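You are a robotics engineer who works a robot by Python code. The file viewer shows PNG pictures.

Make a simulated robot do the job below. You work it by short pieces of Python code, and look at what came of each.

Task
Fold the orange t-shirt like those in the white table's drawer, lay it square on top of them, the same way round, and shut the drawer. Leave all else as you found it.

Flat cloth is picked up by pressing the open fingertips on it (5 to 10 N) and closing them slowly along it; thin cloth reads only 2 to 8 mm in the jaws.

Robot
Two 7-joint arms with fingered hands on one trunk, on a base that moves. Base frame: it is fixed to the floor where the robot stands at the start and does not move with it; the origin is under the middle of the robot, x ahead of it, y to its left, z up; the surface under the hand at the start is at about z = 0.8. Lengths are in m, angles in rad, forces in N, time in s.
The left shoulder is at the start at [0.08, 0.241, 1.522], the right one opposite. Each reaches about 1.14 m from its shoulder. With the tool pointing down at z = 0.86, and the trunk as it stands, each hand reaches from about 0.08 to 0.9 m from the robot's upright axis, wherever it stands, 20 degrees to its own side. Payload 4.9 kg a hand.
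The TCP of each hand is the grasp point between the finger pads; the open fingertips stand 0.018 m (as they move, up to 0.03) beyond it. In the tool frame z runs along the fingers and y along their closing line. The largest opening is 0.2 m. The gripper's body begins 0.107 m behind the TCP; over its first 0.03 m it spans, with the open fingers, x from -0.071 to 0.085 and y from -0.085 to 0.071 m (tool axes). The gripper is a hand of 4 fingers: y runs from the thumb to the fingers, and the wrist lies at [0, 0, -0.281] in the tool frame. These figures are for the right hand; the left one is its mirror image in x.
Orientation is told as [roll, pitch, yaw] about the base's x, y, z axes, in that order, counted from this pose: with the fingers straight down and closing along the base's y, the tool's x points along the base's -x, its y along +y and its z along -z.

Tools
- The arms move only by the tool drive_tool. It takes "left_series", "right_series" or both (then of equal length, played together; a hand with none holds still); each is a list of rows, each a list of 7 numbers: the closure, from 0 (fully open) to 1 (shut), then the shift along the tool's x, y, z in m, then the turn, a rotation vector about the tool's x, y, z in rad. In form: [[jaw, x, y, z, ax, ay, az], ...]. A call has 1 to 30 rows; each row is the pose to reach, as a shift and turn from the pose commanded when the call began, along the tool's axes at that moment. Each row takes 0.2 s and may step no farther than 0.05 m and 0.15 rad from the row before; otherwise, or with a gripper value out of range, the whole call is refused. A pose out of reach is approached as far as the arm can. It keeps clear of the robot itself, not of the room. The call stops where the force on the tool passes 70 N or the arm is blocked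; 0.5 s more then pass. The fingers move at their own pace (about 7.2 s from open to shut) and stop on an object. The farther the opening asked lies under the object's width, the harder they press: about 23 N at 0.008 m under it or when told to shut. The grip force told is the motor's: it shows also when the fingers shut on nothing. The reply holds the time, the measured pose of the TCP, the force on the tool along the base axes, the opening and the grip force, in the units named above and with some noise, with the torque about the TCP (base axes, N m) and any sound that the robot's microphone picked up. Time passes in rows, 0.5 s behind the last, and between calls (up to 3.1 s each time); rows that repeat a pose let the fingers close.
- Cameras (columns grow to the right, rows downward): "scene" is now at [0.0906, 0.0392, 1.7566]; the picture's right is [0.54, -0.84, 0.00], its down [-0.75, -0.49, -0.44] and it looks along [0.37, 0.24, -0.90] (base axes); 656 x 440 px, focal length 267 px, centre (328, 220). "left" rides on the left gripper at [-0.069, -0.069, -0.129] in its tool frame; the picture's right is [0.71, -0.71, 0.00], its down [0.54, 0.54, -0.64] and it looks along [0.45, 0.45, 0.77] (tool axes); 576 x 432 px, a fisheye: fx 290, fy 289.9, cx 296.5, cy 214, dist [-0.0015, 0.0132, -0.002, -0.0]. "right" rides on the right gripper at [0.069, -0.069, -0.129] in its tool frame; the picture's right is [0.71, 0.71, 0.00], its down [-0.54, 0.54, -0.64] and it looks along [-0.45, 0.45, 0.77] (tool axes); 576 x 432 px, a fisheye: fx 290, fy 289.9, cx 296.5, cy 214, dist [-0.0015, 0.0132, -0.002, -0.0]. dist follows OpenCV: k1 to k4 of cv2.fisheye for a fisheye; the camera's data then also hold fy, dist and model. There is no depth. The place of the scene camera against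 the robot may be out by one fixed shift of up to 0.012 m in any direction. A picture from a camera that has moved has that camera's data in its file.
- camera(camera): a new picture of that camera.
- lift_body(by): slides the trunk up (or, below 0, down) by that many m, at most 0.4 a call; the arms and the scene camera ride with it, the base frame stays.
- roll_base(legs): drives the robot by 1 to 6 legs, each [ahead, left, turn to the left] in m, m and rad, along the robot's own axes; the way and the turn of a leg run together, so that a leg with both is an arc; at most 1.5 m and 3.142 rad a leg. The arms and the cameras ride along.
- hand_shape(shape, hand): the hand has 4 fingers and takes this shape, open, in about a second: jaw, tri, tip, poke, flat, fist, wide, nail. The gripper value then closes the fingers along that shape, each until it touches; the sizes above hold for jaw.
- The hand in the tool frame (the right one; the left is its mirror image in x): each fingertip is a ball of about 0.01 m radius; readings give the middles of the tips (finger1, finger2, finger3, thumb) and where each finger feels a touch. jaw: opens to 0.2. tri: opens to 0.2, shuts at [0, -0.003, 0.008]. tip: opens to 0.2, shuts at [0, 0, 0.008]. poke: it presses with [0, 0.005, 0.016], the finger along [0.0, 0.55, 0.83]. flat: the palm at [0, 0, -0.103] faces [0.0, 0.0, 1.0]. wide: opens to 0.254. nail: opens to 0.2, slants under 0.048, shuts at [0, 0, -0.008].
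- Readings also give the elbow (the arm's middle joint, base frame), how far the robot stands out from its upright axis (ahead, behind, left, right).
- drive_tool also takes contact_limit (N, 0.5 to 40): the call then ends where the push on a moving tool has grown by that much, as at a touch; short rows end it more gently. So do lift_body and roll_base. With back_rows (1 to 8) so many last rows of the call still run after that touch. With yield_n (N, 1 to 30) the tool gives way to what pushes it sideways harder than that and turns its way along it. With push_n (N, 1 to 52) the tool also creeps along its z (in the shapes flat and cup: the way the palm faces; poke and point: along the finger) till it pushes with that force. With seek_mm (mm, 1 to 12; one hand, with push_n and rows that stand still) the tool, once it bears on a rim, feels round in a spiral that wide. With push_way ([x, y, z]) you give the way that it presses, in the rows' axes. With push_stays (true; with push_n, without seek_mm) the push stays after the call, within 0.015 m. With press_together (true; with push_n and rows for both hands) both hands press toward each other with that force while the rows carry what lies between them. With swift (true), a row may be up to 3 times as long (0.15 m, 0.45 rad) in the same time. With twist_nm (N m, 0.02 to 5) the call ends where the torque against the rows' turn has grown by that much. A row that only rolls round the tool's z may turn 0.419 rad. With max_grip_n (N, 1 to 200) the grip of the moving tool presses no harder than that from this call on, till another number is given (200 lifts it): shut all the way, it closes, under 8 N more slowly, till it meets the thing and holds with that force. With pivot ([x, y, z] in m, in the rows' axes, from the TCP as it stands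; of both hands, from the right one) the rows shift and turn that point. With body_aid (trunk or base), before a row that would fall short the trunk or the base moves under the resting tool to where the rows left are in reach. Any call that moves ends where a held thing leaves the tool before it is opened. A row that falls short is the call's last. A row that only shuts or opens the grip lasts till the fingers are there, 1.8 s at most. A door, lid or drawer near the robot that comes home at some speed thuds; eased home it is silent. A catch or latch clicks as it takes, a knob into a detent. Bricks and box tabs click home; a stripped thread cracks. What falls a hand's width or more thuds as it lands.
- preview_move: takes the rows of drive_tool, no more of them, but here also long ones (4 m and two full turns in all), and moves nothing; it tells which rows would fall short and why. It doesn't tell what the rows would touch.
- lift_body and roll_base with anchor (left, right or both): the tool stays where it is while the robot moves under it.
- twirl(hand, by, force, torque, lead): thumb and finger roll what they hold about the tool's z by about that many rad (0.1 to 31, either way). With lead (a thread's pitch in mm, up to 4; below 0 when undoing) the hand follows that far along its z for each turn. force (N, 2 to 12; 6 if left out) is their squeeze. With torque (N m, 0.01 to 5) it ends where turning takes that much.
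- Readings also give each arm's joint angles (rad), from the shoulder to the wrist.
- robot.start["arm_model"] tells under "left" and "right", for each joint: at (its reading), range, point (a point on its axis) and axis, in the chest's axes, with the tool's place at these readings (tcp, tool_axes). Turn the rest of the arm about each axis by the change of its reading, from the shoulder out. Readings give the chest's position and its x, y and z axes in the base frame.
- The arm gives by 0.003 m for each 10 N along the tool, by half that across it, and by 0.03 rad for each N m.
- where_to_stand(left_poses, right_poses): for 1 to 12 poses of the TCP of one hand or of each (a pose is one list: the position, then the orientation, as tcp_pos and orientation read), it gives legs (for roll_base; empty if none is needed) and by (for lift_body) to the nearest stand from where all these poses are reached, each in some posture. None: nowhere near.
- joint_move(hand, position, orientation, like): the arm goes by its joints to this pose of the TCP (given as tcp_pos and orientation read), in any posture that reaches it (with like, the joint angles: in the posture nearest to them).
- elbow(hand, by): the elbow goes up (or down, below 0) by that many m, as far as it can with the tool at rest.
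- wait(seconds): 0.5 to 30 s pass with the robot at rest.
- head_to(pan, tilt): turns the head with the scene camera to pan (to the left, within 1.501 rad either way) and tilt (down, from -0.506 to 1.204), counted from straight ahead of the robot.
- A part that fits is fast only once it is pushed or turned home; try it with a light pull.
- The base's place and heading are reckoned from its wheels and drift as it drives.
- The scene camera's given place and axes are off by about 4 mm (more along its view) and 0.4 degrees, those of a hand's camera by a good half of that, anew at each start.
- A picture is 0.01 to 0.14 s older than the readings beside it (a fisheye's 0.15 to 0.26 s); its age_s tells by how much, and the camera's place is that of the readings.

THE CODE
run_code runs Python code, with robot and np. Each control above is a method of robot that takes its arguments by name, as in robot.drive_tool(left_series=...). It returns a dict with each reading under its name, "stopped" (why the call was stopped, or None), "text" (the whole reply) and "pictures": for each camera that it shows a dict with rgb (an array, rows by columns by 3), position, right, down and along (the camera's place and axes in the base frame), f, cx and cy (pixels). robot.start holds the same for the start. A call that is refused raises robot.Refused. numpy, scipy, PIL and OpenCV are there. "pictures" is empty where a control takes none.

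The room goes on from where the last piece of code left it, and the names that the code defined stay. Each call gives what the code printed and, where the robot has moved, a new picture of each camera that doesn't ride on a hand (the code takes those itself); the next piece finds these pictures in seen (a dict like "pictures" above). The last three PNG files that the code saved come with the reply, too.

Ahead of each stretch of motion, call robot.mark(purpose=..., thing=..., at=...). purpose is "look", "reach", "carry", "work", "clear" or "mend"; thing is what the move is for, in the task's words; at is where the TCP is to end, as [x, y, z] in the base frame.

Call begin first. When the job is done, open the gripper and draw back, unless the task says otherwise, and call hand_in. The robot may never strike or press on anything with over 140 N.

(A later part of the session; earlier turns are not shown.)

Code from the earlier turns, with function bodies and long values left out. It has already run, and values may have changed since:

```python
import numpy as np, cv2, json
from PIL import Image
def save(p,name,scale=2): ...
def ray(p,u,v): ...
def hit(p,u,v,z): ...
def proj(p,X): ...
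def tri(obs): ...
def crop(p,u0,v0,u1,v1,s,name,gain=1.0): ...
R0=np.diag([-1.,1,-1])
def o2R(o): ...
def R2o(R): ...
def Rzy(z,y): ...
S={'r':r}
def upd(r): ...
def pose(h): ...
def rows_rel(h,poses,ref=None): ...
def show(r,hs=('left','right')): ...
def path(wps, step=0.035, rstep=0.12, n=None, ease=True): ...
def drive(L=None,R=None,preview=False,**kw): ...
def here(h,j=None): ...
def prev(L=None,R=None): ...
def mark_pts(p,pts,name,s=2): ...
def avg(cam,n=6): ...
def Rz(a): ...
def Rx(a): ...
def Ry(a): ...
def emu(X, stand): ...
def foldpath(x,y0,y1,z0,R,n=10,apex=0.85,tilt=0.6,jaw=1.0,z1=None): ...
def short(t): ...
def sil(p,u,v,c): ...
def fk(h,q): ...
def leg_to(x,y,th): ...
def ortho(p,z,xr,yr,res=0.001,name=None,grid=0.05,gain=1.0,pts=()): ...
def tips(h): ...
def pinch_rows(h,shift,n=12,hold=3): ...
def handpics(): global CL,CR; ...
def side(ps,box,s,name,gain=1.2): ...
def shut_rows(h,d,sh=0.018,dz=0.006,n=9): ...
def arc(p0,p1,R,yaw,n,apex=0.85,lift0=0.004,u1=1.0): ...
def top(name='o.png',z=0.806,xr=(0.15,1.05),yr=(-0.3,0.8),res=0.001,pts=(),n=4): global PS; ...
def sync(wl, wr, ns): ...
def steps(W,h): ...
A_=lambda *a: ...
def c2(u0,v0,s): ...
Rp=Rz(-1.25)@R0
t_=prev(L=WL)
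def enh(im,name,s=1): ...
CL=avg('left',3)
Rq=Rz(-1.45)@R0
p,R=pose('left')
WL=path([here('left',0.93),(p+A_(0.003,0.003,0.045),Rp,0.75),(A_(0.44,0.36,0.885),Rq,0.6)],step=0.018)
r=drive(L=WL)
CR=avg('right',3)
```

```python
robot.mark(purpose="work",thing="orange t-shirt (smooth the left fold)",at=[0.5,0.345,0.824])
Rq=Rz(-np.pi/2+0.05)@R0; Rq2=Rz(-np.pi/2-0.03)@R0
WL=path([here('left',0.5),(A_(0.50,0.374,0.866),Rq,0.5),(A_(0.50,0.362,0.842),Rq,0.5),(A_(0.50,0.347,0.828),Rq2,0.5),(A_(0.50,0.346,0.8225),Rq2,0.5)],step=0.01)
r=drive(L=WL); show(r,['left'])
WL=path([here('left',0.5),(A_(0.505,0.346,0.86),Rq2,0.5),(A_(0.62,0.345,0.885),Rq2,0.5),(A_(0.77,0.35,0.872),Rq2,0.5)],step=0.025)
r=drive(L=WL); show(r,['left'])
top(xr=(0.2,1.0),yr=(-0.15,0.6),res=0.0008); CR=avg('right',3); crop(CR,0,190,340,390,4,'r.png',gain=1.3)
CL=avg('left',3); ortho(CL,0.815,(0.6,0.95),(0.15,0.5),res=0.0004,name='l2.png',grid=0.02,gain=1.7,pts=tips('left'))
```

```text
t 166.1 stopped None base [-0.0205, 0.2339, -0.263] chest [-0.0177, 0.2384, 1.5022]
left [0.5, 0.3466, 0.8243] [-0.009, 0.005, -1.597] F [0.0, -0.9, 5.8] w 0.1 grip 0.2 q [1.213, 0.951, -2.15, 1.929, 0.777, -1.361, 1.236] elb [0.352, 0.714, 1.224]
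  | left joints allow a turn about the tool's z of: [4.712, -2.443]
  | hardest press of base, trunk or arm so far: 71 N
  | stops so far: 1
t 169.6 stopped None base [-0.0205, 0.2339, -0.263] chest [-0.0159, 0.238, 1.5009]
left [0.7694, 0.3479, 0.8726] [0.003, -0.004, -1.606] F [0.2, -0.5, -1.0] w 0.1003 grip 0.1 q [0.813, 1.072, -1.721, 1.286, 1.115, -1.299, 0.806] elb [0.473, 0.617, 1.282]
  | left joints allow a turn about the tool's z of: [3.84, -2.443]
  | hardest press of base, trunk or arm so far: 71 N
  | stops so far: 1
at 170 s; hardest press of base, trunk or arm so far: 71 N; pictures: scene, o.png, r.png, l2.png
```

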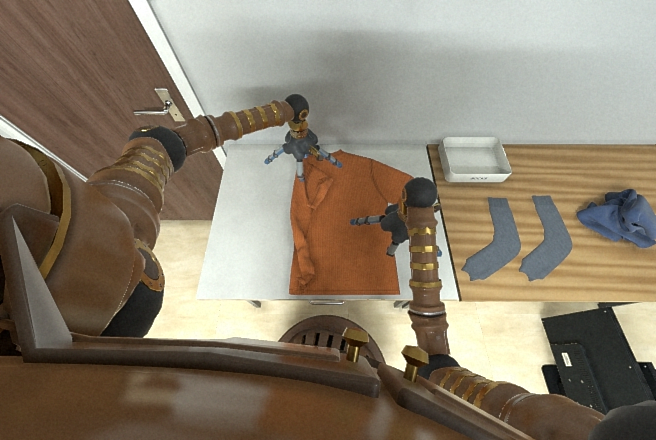

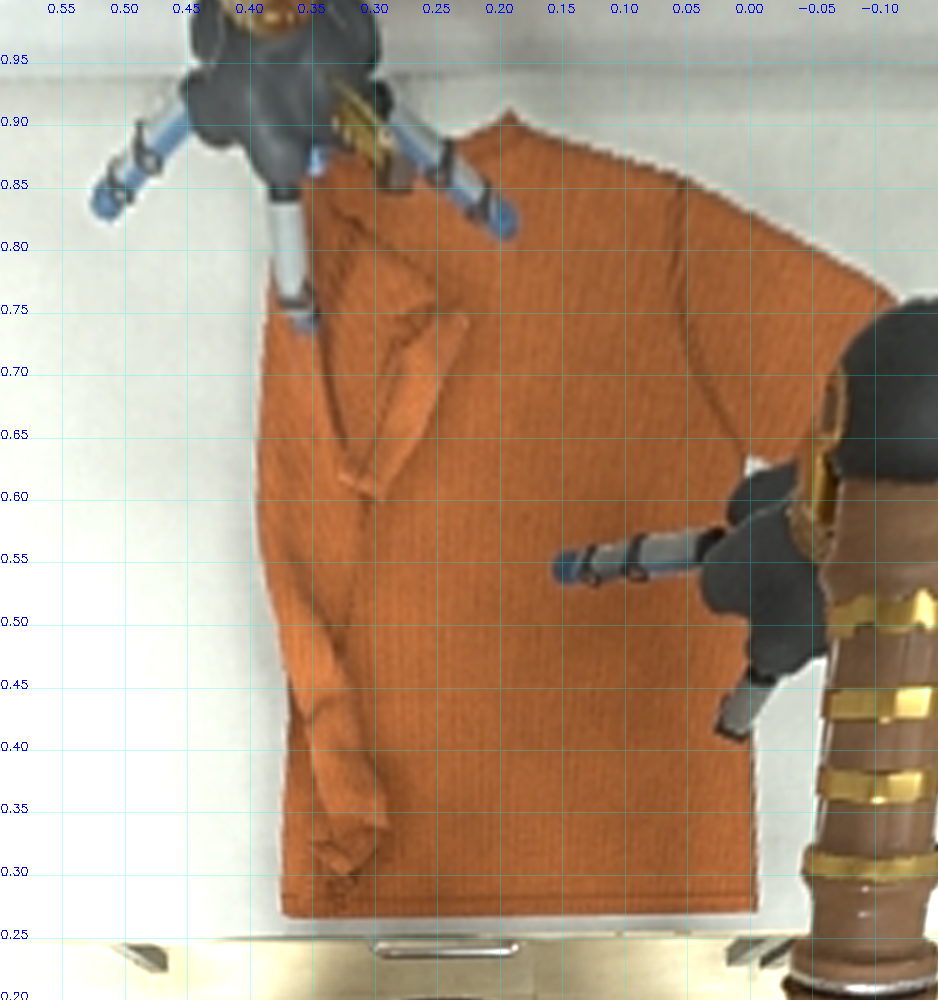

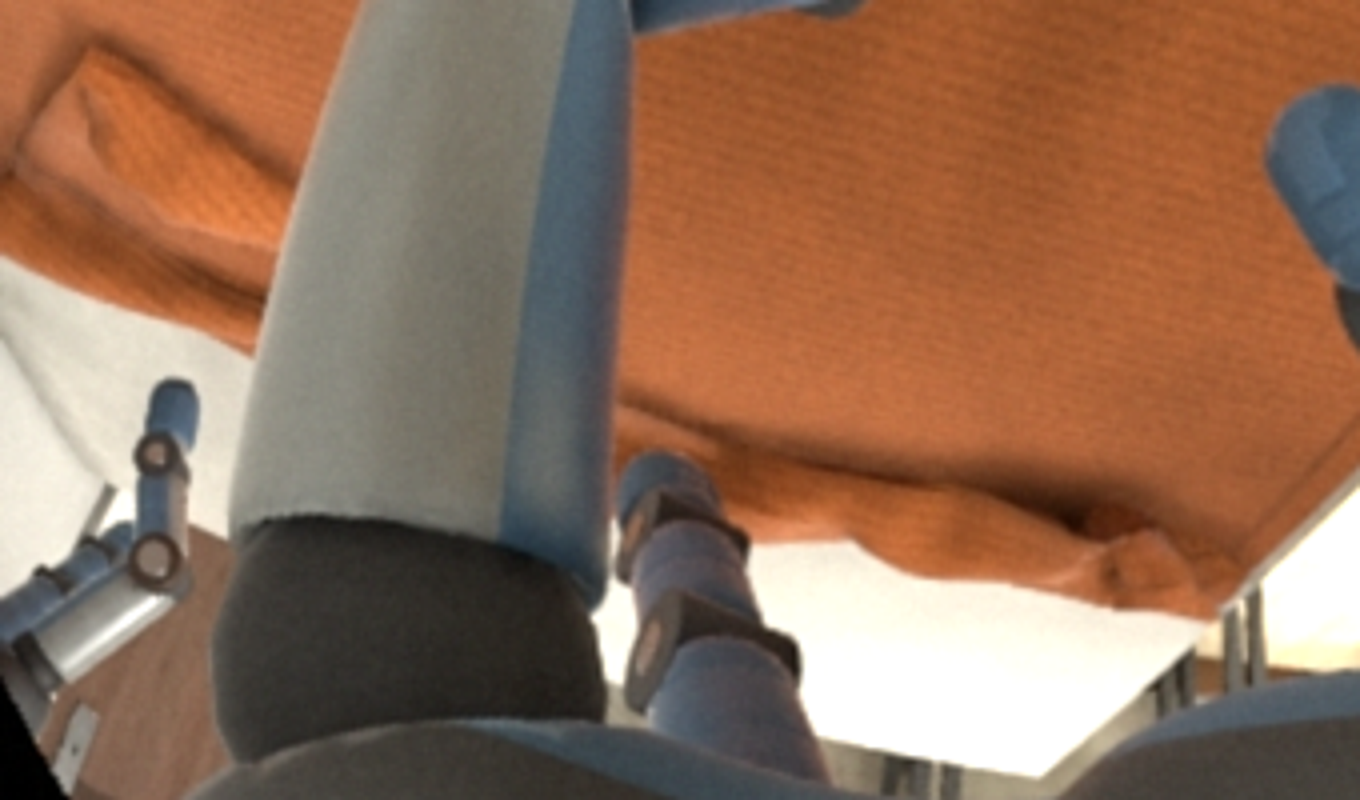

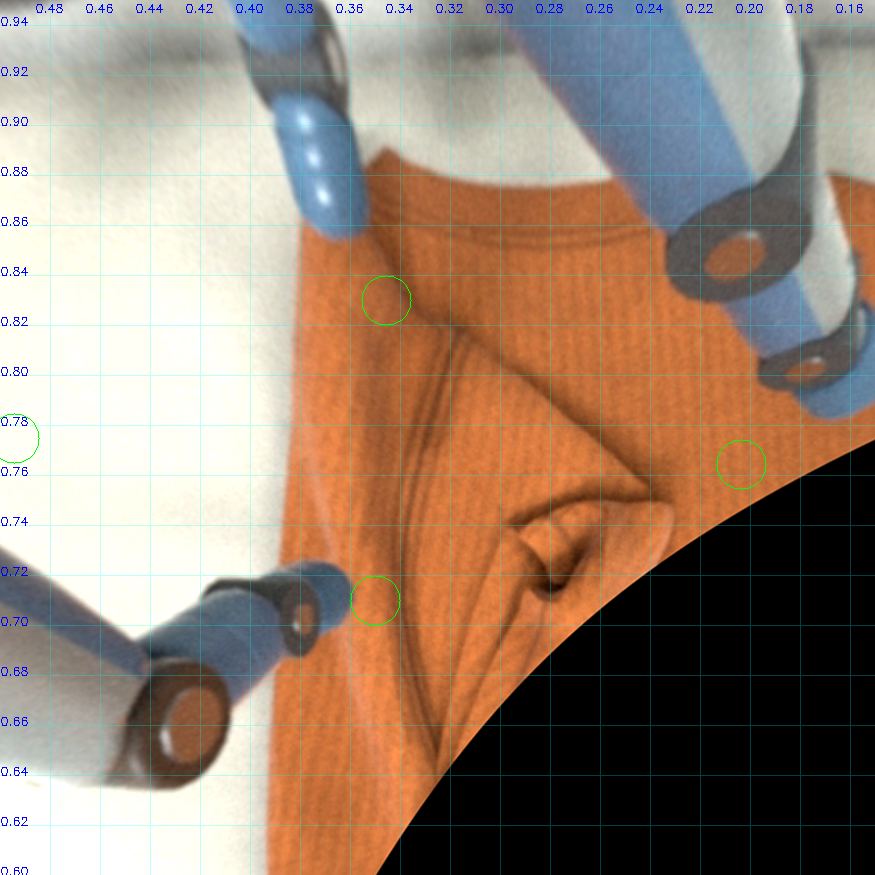

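```python
robot.mark(purpose="work",thing="orange t-shirt (smooth the left fold)",at=[0.775,0.372,0.824])
Ra=Rz(-np.pi/2-0.03)@R0; Rb=Rz(-np.pi/2+0.12)@R0
WL=path([here('left',0.5),(A_(0.775,0.361,0.856),Ra,0.5),(A_(0.775,0.366,0.838),Rz(0.07)@Ra,0.5),(A_(0.775,0.372,0.8235),Rb,0.5)],step=0.009)
r=drive(L=WL); show(r,['left'])
WL=path([here('left',0.5),(A_(0.772,0.374,0.862),Rb,0.5),(A_(0.66,0.372,0.885),Rb,0.74),(A_(0.61,0.37,0.875),Rb,0.74)],step=0.022)
r=drive(L=WL); show(r,['left'])
CR=avg('right',3); crop(CR,0,190,340,390,4,'r.png',gain=1.3)
CL=avg('left',3); ortho(CL,0.81,(0.45,0.95),(0.15,0.5),res=0.0005,name='l2.png',grid=0.02,gain=1.7,pts=tips('left'))
```

```text
t 171.5 stopped None base [-0.0205, 0.2339, -0.263] chest [-0.0162, 0.2379, 1.5016]
left [0.7756, 0.3715, 0.8236] [0.005, -0.003, -1.452] F [0.6, -1.4, 2.1] w 0.1003 grip 0.0 q [0.803, 1.012, -1.717, 1.159, 1.087, -1.232, 0.866] elb [0.463, 0.606, 1.26]
  | left joints allow a turn about the tool's z of: [3.84, -2.443]
  | hardest press of base, trunk or arm so far: 71 N
  | stops so far: 1
t 174.4 stopped None base [-0.0205, 0.2339, -0.263] chest [-0.0167, 0.2384, 1.5011]
left [0.6099, 0.3705, 0.8746] [-0.002, -0.002, -1.452] F [0.6, -1.6, -1.7] w 0.0512 grip 0.1 q [1.145, 1.005, -1.922, 1.796, 0.932, -1.405, 1.194] elb [0.385, 0.709, 1.249]
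  | left joints allow a turn about the tool's z of: [4.538, -2.443]
  | hardest press of base, trunk or arm so far: 71 N
  | stops so far: 1
at 174 s; hardest press of base, trunk or arm so far: 71 N; pictures: scene, r.png, l2.png
```

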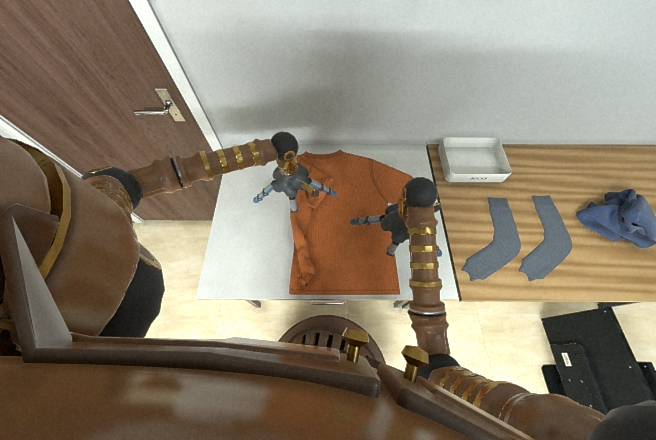

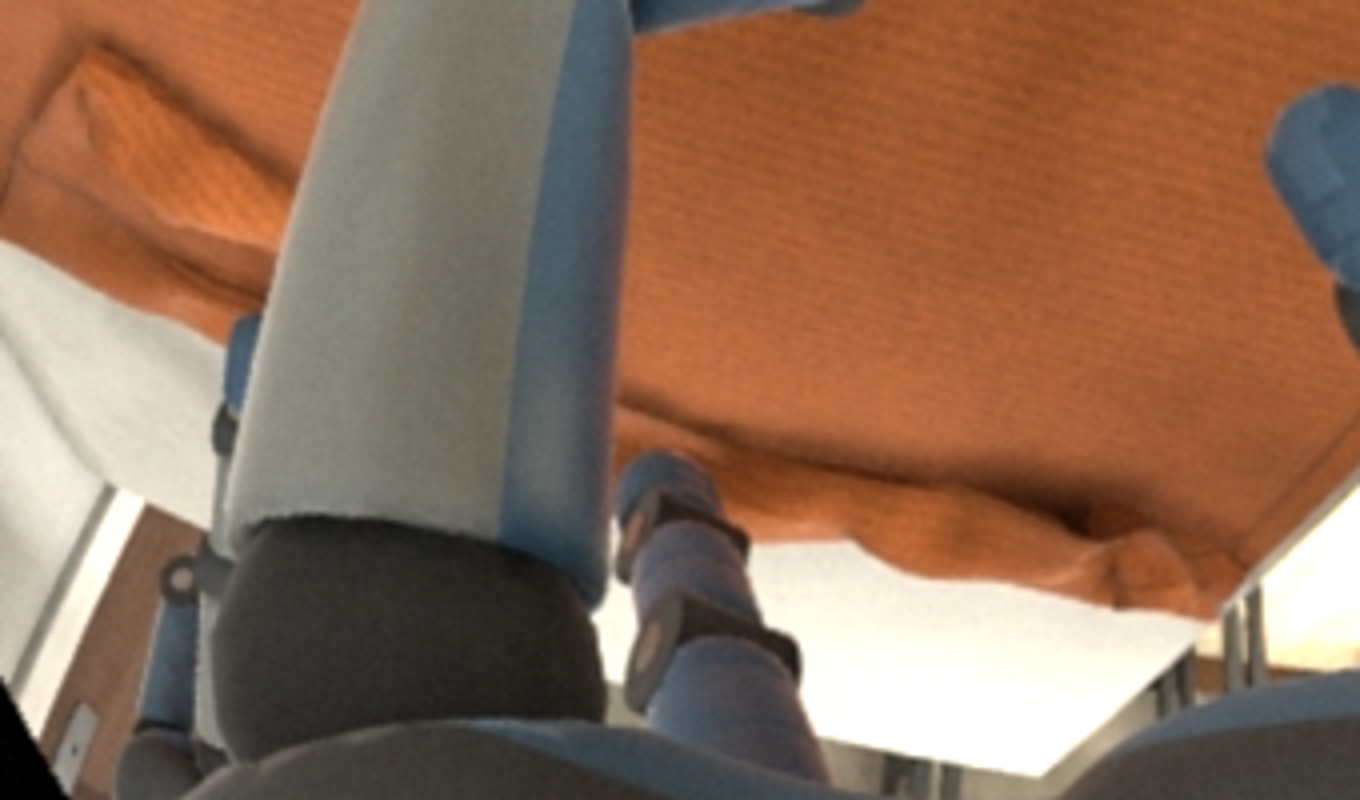

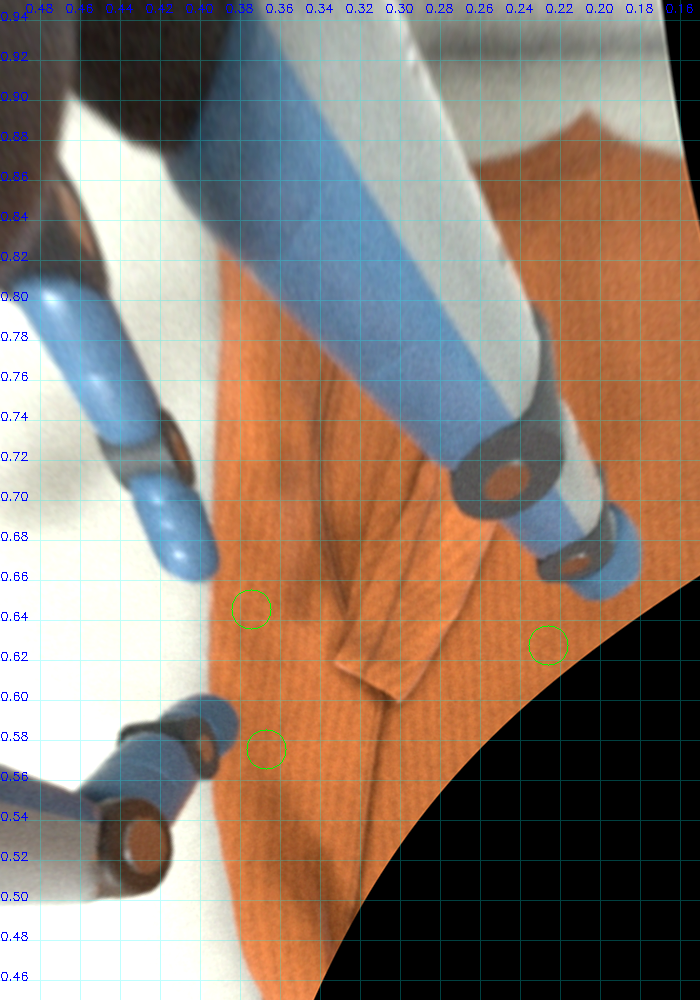

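```python
robot.mark(purpose="work",thing="orange t-shirt (smooth the left fold)",at=[0.6,0.347,0.824])
WL=path([here('left',0.74),(A_(0.605,0.37,0.846),Rb,0.74),(A_(0.605,0.358,0.829),Rb,0.74),(A_(0.605,0.348,0.8245),Rb,0.74)],step=0.009)
r=drive(L=WL); show(r,['left'])
robot.mark(purpose="reach",thing="orange t-shirt (right sleeve and hem)",at=[0.76,-0.068,0.822])
RRf=Rz(-0.25)@R0; RLn=Rz(0.02)@R0
p,R=pose('left')
WL,WR=sync([here('left',0.78),(p+A_(-0.003,0,0.045),Rb,0.78),(A_(0.43,0.24,0.89),Rz(-0.6)@R0,0.78)],
           [here('right',0.76),(A_(0.50,0.0,0.905),Rz(0.9)@R0,0.76),(A_(0.70,-0.07,0.89),RRf,0.76)],[4,12])
t_=prev(WL,WR); print(steps(WL,'left'),steps(WR,'right'),short(t_))
if t_.startswith('every'):
    r=drive(WL,WR); show(r)
def rfold(n=10):
    L=[];Rr=[]
    for u in np.arange(n+1)/n:
        L.append((A_(0.36,0.04+0.12*u,0.82+0.04*np.sin(np.pi*u*0.8)),Rx(-0.6*u)@RLn,1)); Rr.append((A_(0.762,-0.066+0.33*u,0.82+0.11*np.sin(np.pi*u*0.9)),Rx(-0.6*u)@RRf,1))
    return L,Rr
L,Rr=rfold()
for stand in [(-0.04,0.234,0.35,1.50),(-0.04,0.234,0.45,1.50),(-0.04,0.2,0.45,1.50),(-0.04,0.234,0.35,1.45)]:
    print(stand,short(prev(emu(L,stand),emu(Rr,stand))))
top(xr=(0.2,1.0),yr=(-0.15,0.6),res=0.0008);
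```

```text
t 176.6 stopped None base [-0.0205, 0.2339, -0.263] chest [-0.0167, 0.2382, 1.5009]
left [0.6052, 0.3479, 0.8242] [-0.002, -0.002, -1.452] F [0.8, -0.3, 0.7] w 0.0525 grip 0.0 q [1.091, 0.941, -1.951, 1.696, 0.878, -1.344, 1.197] elb [0.386, 0.682, 1.225]
  | left joints allow a turn about the tool's z of: [4.538, -2.443]
  | hardest press of base, trunk or arm so far: 71 N
  | stops so far: 1
(np.float64(0.025), 0.071) (np.float64(0.024), 0.096) every row is in reach / left 
t 177.6 stopped stopped in row 3 (left hand): the held thing left the tool; the commanded pose is now the measured one base [-0.0205, 0.2339, -0.263] chest [-0.016, 0.2382, 1.5007]
left [0.6034, 0.3476, 0.8566] [0.0, 0.005, -1.45] F [-0.2, -0.4, -1.9] w 0.0345 grip 0.2 q [1.098, 0.977, -1.934, 1.768, 0.902, -1.395, 1.232] elb [0.391, 0.691, 1.239]
right [0.4776, 0.008, 0.9054] [0.005, 0.002, 0.988] F [0.2, 1.0, 1.0] w 0.047 grip 0.1 q [-0.436, 0.106, 0.133, 1.878, -0.014, -1.984, -2.525] elb [0.08, -0.006, 1.061]
  | left joints allow a turn about the tool's z of: [4.538, -2.443]
  | right joints allow a turn about the tool's z of: [5.585, -0.524]
  | hardest press of base, trunk or arm so far: 71 N
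  | stops so far: 1
  | stopped in row 3 (left hand): the held thing left the tool; the commanded pose is now the measured one
(-0.04, 0.234, 0.35, 1.5) left hand would fall short: row 1 (row 1: the arm would meet the other arm; short by 0.137 m and 0.192 rad; another posture of the arm reaches the last pose; with body_aid the robot looks for a place from which the rows are in reach) / left 
(-0.04, 0.234, 0.45, 1.5) left hand would fall short: row 1 (row 1: the arm would meet the other arm; short by 0.152 m and 0.157 rad; the last pose is in reach with the trunk moved by 0.05 m; with body_aid the robot looks for a place from which the rows are in reach) / left 
(-0.04, 0.2, 0.45, 1.5) left hand would fall short: row 1 (row 1: the arm would meet the other arm; short by 0.127 m and 0.14 rad; the last pose is in reach with the trunk moved by 0.05 m; with body_aid the robot looks for a place from which the rows are in reach) / left 
(-0.04, 0.234, 0.35, 1.45) left hand would fall short: row 1 (row 1: the arm would meet the other arm; short by 0.135 m and 0.192 rad; the last pose is in reach with the trunk moved by 0.05 m; with body_aid the robot looks for a place from which the rows are in reach) / left
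at 178 s; hardest press of base, trunk or arm so far: 71 N; pictures: scene, o.png
```

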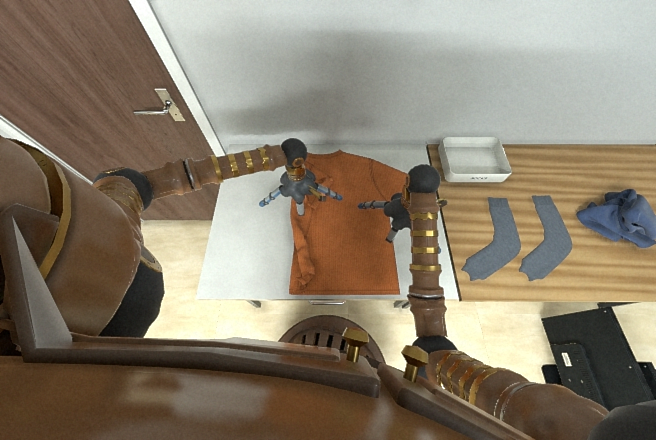

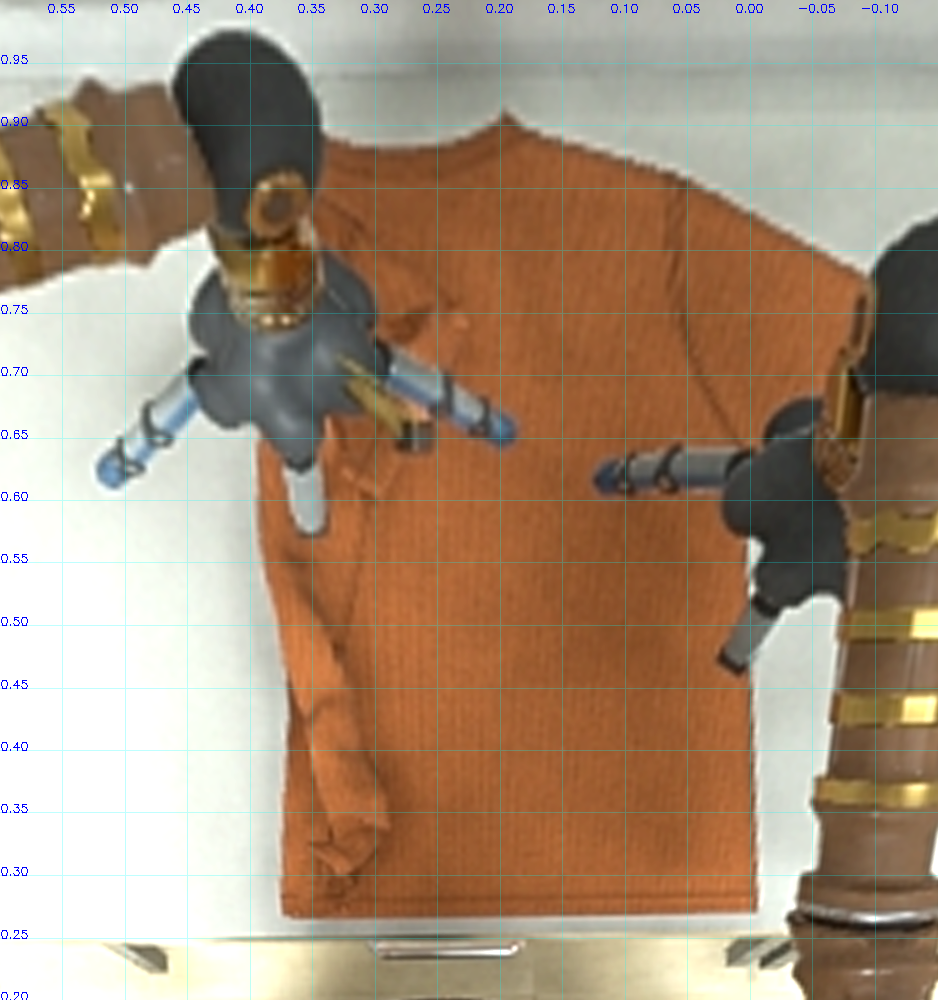

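```python
WL,WR=sync([here('left',0.78),(A_(0.57,0.33,0.885),Rz(-1.3)@R0,0.78),(A_(0.43,0.24,0.89),Rz(-0.6)@R0,0.78)],
           [here('right',0.76),(A_(0.53,-0.01,0.905),Rz(0.7)@R0,0.76),(A_(0.70,-0.07,0.89),RRf,0.76)],[3,9])
t_=prev(WL,WR); print(steps(WL,'left'),steps(WR,'right'),short(t_))
if t_.startswith('every'):
    r=drive(WL,WR); show(r)
    r=upd(robot.roll_base(legs=[leg_to(-0.04,0.234,0.38)],anchor='both')); show(r)
    r=upd(robot.head_to(pan=-r['robot x, y, heading'][2],tilt=1.1))
    top(xr=(0.2,1.0),yr=(-0.15,0.6),res=0.0008);
```

```text
(np.float64(0.025), 0.078) (np.float64(0.027), 0.106) every row is in reach / left 
t 181.0 stopped None base [-0.0205, 0.2339, -0.263] chest [-0.0157, 0.2374, 1.5006]
left [0.43, 0.24, 0.89] [0.0, 0.0, -0.597] F [0.1, -0.6, -1.1] w 0.044 grip 0.1 q [1.211, 0.642, -2.04, 2.115, 0.569, -1.754, 2.281] elb [0.297, 0.632, 1.131]
right [0.7, -0.0701, 0.8903] [0.002, 0.0, -0.25] F [-1.4, 0.2, -2.1] w 0.0473 grip 0.1 q [-0.374, 0.63, 0.34, 1.096, -0.197, -1.693, -1.515] elb [0.287, 0.002, 1.163]
  | left joints allow a turn about the tool's z of: [6.109, -1.222]
  | right joints allow a turn about the tool's z of: [4.887, -1.571]
  | hardest press of base, trunk or arm so far: 71 N
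  | stops so far: 1
t 186.8 stopped None base [-0.0433, 0.2394, 0.388] chest [-0.0353, 0.2375, 1.5007]
left [0.4298, 0.2446, 0.8903] [0.004, 0.003, -0.592] F [0.5, -0.6, -1.3] w 0.044 grip 0.0 q [0.131, 0.663, -1.499, 1.684, 0.665, -1.707, 2.044] elb [0.203, 0.593, 1.15]
right [0.7032, -0.0635, 0.8906] [0.0, 0.002, -0.239] F [-1.7, 0.3, -3.0] w 0.0473 grip 0.1 q [0.103, 0.372, 0.628, 1.56, -0.223, -1.857, -1.705] elb [0.316, 0.076, 1.096]
  | hardest press of base, trunk or arm so far: 71 N
  | stops so far: 1
at 188 s; hardest press of base, trunk or arm so far: 71 N; pictures: scene, o.png
```

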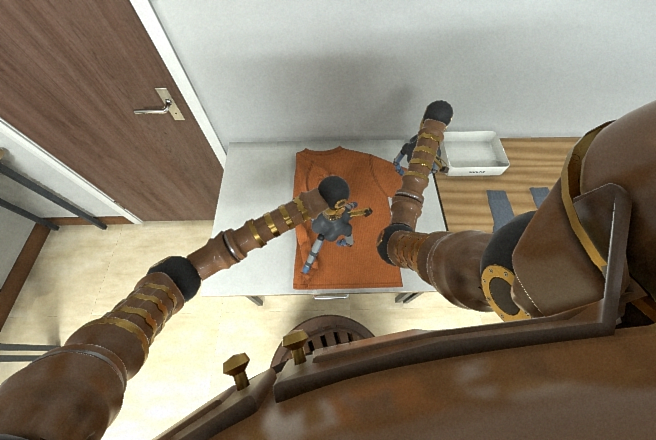

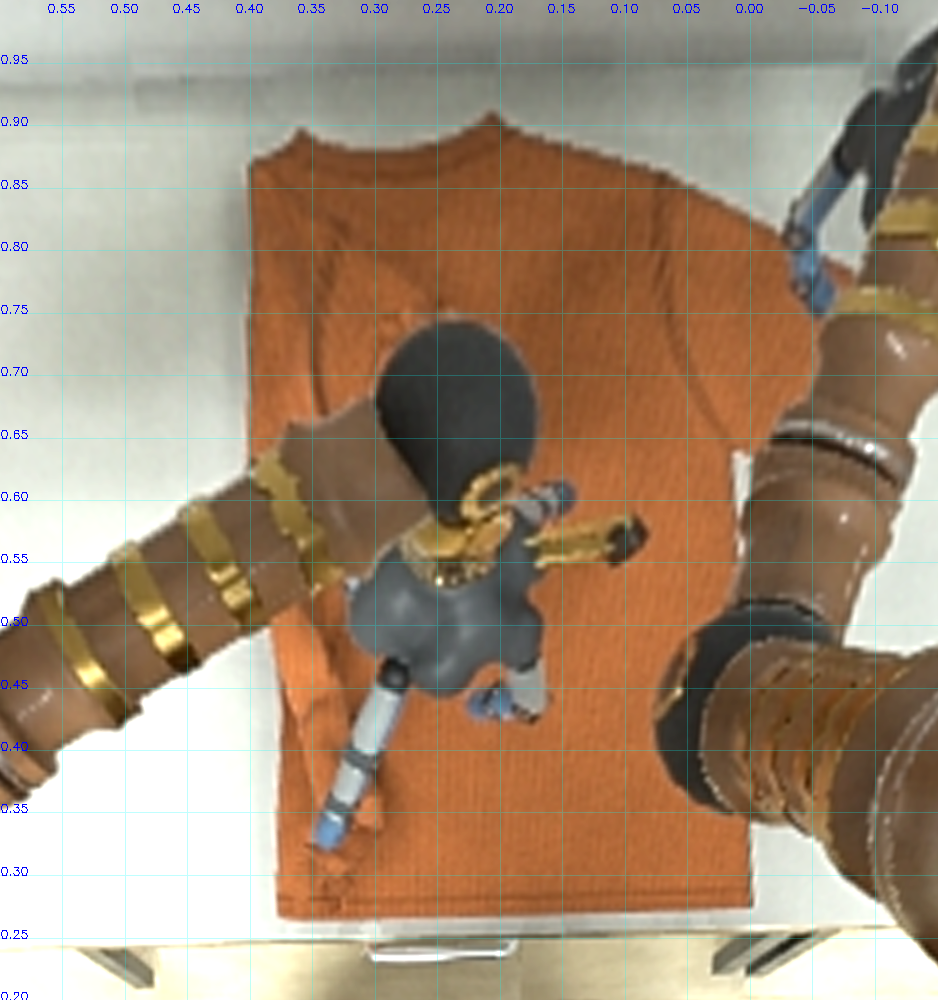

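```python
r=upd(robot.elbow(hand='right',by=0.22)); show(r)
RRf=Rz(-0.235)@R0; RLn=Rz(0.03)@R0
gl=A_(0.36,0.045,0.845); gr=A_(0.762,-0.056,0.845)
WL,WR=sync([here('left',0.79),(A_(0.375,0.09,0.875),Rz(-0.1)@R0,0.79),(gl,RLn,0.79)],[here('right',0.76),(A_(0.75,-0.058,0.87),RRf,0.76),(gr,RRf,0.76)],[7,3])
L,Rr=rfold()
print(steps(WL,'left'),steps(WR,'right'),prev(WL+L,WR+Rr))
```

```text
t 192.6 stopped None base [-0.0432, 0.2393, 0.388] chest [-0.0353, 0.2359, 1.5002]
left [0.4297, 0.2443, 0.89] [0.004, 0.003, -0.592] F [1.5, -0.9, -0.6] w 0.044 grip 0.0 q [0.134, 0.663, -1.501, 1.686, 0.665, -1.707, 2.044] elb [0.203, 0.594, 1.15]
right [0.7032, -0.0635, 0.8904] [-0.005, 0.002, -0.239] F [-2.4, 0.8, -3.5] w 0.0473 grip 0.0 q [1.457, 0.812, -1.531, 1.562, 0.805, -1.595, -0.862] elb [0.316, -0.221, 1.194]
  | right hand out of reach, approached as far as the arm can: row 1
  | hardest press of base, trunk or arm so far: 71 N
  | stops so far: 1
(np.float64(0.031), 0.07) (np.float64(0.012), 0.001) every row is in reach
left fingertips at the last pose, as now bent (base frame): [[0.505, 0.173, 0.852], [0.358, 0.183, 0.819], [0.214, 0.165, 0.856], [0.36, 0.132, 0.854]]
right fingertips at the last pose, as now bent (base frame): [[0.619, 0.301, 0.848], [0.769, 0.288, 0.832], [0.902, 0.245, 0.886], [0.753, 0.234, 0.868]]
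at 193 s; hardest press of base, trunk or arm so far: 71 N; pictures: scene
```

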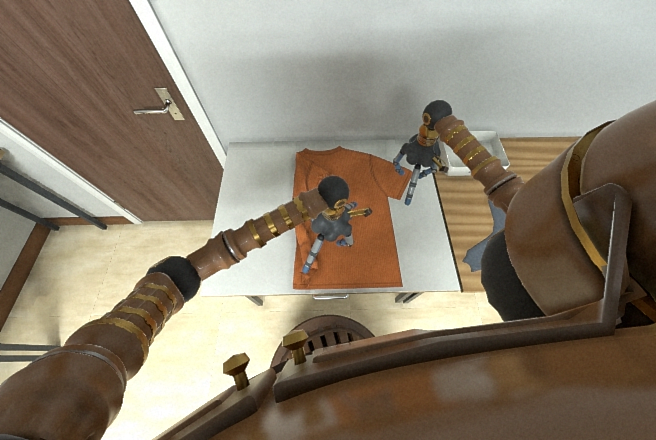

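```python
def armgap():
    segs={}
    for h in ('left','right'):
        p,R,pts,_=fk(h,S['r'][h+'_joint angles']); k=[pts[1],pts[3],pts[5],p]
        segs[h]=np.vstack([np.linspace(a,b,25) for a,b in zip(k,k[1:])])
    return round(float(np.linalg.norm(segs['left'][:,None]-segs['right'][None],axis=2).min()),3)
r=drive(WL,WR); show(r); print('gap',armgap())
CL=avg('left',2); CR=avg('right',2)
ortho(CL,0.803,(0.22,0.5),(-0.08,0.2),res=0.0004,name='l.png',pts=tips('left'),grid=0.02,gain=1.5)
ortho(CR,0.803,(0.6,0.92),(-0.16,0.16),res=0.0004,name='r.png',pts=tips('right'),grid=0.02,gain=1.2)
top(xr=(0.2,1.0),yr=(-0.15,0.6),res=0.0008);
```

```text
t 195.7 stopped None base [-0.0432, 0.2393, 0.388] chest [-0.0352, 0.2352, 1.5008]
left [0.3597, 0.0464, 0.8449] [-0.004, 0.005, 0.031] F [0.6, -0.3, -0.2] w 0.0415 grip 0.1 q [-0.454, 0.602, -1.215, 1.398, 0.564, -1.62, 2.848] elb [0.204, 0.435, 1.141]
right [0.7613, -0.0537, 0.8457] [0.002, -0.002, -0.239] F [-0.6, 0.2, -1.1] w 0.0473 grip 0.0 q [1.26, 0.829, -1.449, 1.281, 0.824, -1.459, -0.93] elb [0.369, -0.184, 1.202]
  | left joints allow a turn about the tool's z of: [6.283, -0.349]
  | right joints allow a turn about the tool's z of: [4.189, -2.269]
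  | hardest press of base, trunk or arm so far: 71 N
  | stops so far: 1
gap 0.233
at 196 s; hardest press of base, trunk or arm so far: 71 N; pictures: scene, l.png, r.png, o.png
```

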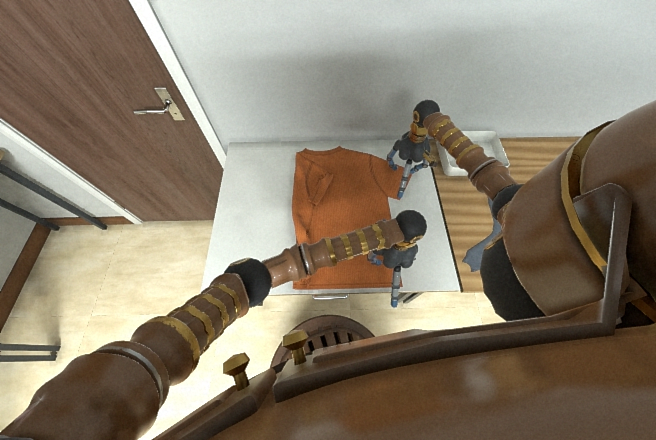

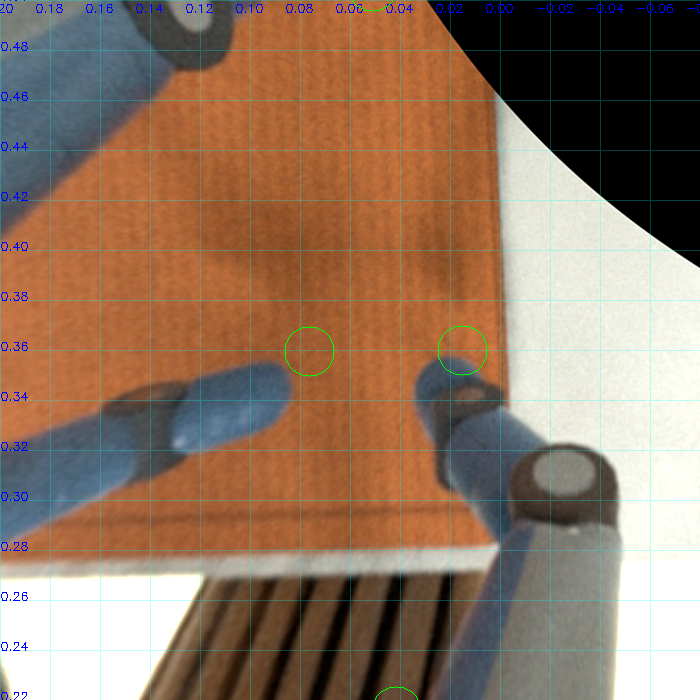

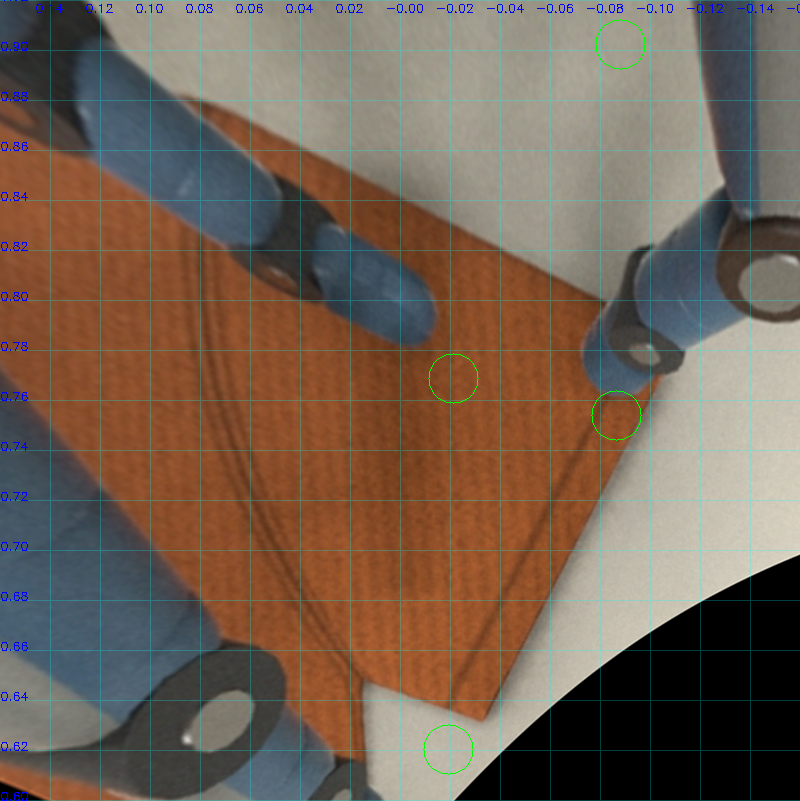

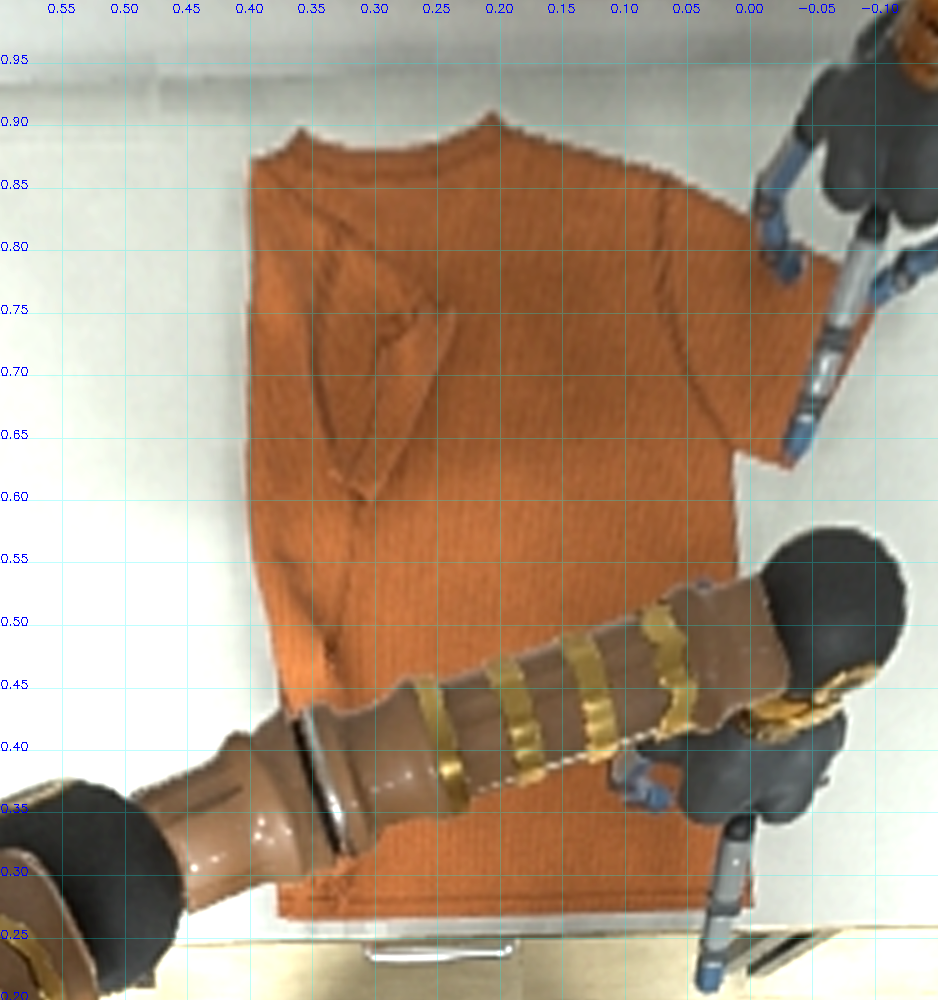

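```python
RRf=Rz(-0.3)@R0
gl=A_(0.36,0.04,0.8228); gr=A_(0.778,-0.058,0.822)
WL,WR=sync([here('left'),(gl+[0,0,0.004],RLn,0.79),(gl,RLn,0.79)],[here('right'),(gr+[0,0,0.004],RRf,0.76),(gr,RRf,0.76)],[3,2])
r=drive(WL,WR); show(r)
def shut_rows(h,d,sh=0.018,dz=0.006,n=10):
    p,R=pose(h); d=np.array(d,float)
    return [(p+d*sh*min(1,(i+1)/7)+[0,0,-dz*min(1,(i+1)/3)],R,1.0) for i in range(n)]
r=drive(shut_rows('left',(0,1,0),sh=0.018),shut_rows('right',(0.15,0.97,0),sh=0.02)); show(r); print(r['left_fingertips'],r['right_fingertips'],armgap())
A=robot.camera(camera='left')['pictures']['left']; B=robot.camera(camera='right')['pictures']['right']
side([A,B],(150,40,450,300),3,'l.png',gain=1.4)
```

```text
t 197.1 stopped None base [-0.0432, 0.2393, 0.388] chest [-0.035, 0.2351, 1.5008]
left [0.36, 0.0403, 0.8232] [-0.002, -0.002, 0.031] F [1.3, 0.4, 0.0] w 0.0415 grip 0.1 q [-0.487, 0.599, -1.208, 1.337, 0.55, -1.569, 2.843] elb [0.2, 0.426, 1.14]
right [0.7783, -0.0583, 0.8221] [0.005, 0.003, -0.293] F [-2.2, -0.3, -1.3] w 0.0473 grip 0.0 q [1.189, 0.829, -1.407, 1.148, 0.833, -1.398, -0.929] elb [0.386, -0.167, 1.204]
  | left joints allow a turn about the tool's z of: [6.283, -0.349]
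  | right joints allow a turn about the tool's z of: [4.189, -2.269]
  | hardest press of base, trunk or arm so far: 71 N
  | stops so far: 1
t 199.6 stopped None base [-0.0432, 0.2393, 0.388] chest [-0.0371, 0.2359, 1.5006]
left [0.3604, 0.0578, 0.821] [0.002, -0.004, 0.03] F [0.7, -1.5, 8.8] w 0.0 grip 23.3 q [-0.438, 0.574, -1.22, 1.368, 0.529, -1.583, 2.82] elb [0.194, 0.439, 1.133]
right [0.7817, -0.0395, 0.8209] [0.003, 0.0, -0.295] F [-2.2, -1.9, 10.3] w 0.0 grip 23.3 q [1.154, 0.836, -1.415, 1.136, 0.841, -1.388, -0.899] elb [0.394, -0.159, 1.205]
  | left_mean force: [0.77, -1.44, 8.96]
  | right_mean force: [-1.21, -0.38, 9.3]
  | left joints allow a turn about the tool's z of: [6.283, -0.349]
  | right joints allow a turn about the tool's z of: [4.189, -2.269]
  | hardest press of base, trunk or arm so far: 71 N
  | stops so far: 1
[[-0.1304, -0.0004, -0.0019], [0.0006, 0.0093, 0.0087], [0.1274, -0.0001, 0.0013], [-0.0004, -0.0096, 0.009]] [[0.1344, 0.0006, -0.0047], [-0.0011, 0.008, 0.0082], [-0.1346, 0.0004, -0.0049], [0.0004, -0.0104, 0.0085]] 0.238
at 200 s; hardest press of base, trunk or arm so far: 71 N; pictures: scene, l.png
```

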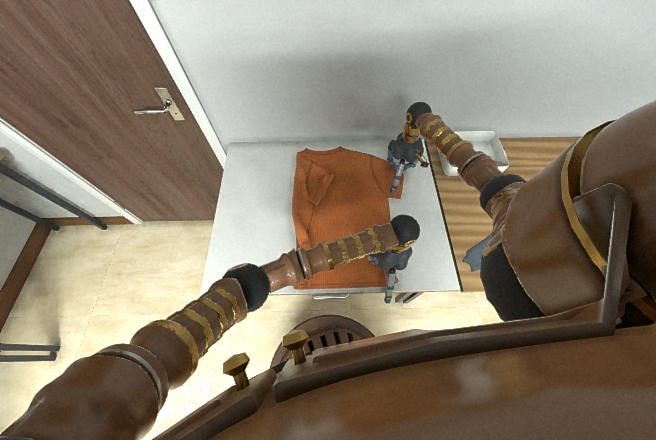

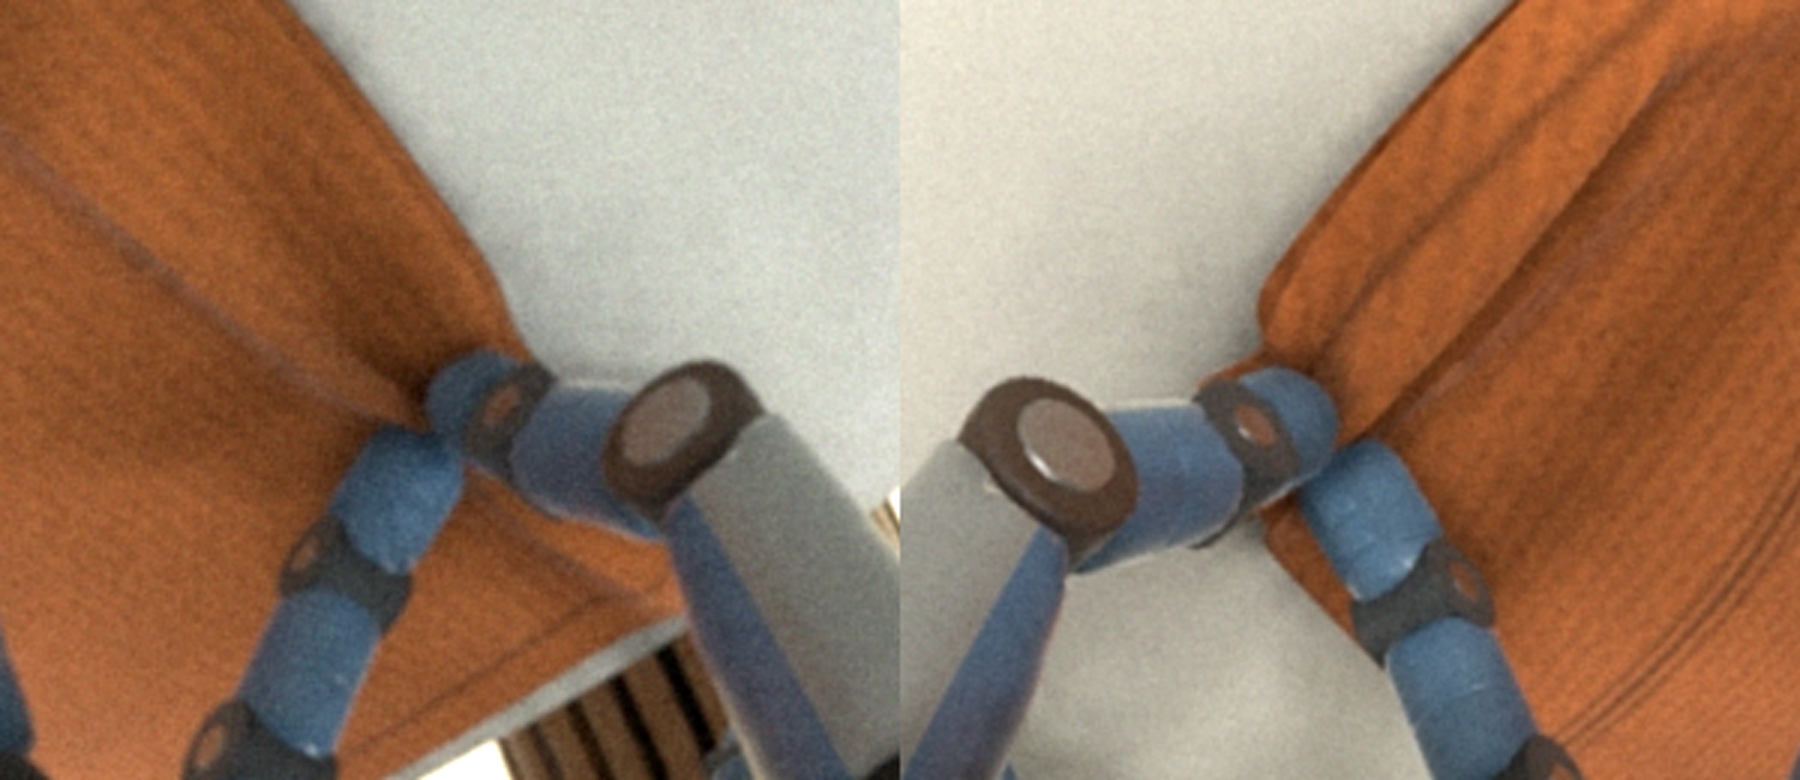

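```python
robot.mark(purpose="work",thing="orange t-shirt (fold the right side in)",at=[0.775,0.27,0.86])
pl,_=pose('left'); pr,_=pose('right')
WL,WR=sync([here('left'),(pl+A_(0,0.006,0.024),RLn,1)],[here('right'),(pr+A_(0,0.008,0.03),RRf,1)],[4])
r=drive(WL,WR); show(r); print(r['left_fingertips'],r['right_fingertips'])
A=robot.camera(camera='left')['pictures']['left']; B=robot.camera(camera='right')['pictures']['right']
side([A,B],(150,40,450,300),3,'l.png',gain=1.4)
ortho(A,0.803,(0.22,0.5),(-0.08,0.2),res=0.0004,name='l2.png',pts=tips('left'),grid=0.02,gain=1.5)
ortho(B,0.803,(0.6,0.92),(-0.16,0.16),res=0.0004,name='r2.png',pts=tips('right'),grid=0.02,gain=1.2)
```

```text
t 201.4 stopped None base [-0.0432, 0.2394, 0.388] chest [-0.0347, 0.2354, 1.5008]
left [0.36, 0.0642, 0.8415] [0.005, -0.002, 0.031] F [2.0, -0.7, -0.4] w 0.0 grip 23.0 q [-0.403, 0.578, -1.236, 1.433, 0.536, -1.635, 2.833] elb [0.196, 0.448, 1.134]
right [0.7811, -0.0309, 0.8458] [0.004, 0.003, -0.304] F [-1.0, 0.0, -4.1] w 0.0 grip 22.6 q [1.173, 0.843, -1.408, 1.211, 0.838, -1.447, -0.855] elb [0.392, -0.165, 1.208]
  | left joints allow a turn about the tool's z of: [6.283, -0.349]
  | right joints allow a turn about the tool's z of: [4.189, -2.269]
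  | hardest press of base, trunk or arm so far: 71 N
  | stops so far: 1
[[-0.116, -0.0001, 0.006], [0.0006, 0.0093, 0.0087], [0.1149, 0.0007, 0.0063], [-0.0004, -0.0096, 0.009]] [[0.1155, -0.0007, 0.0065], [0.0002, 0.0074, 0.0091], [-0.1159, -0.0004, 0.0055], [0.0001, -0.0108, 0.0086]]
at 201 s; hardest press of base, trunk or arm so far: 71 N; pictures: scene, l.png, l2.png, r2.png
```

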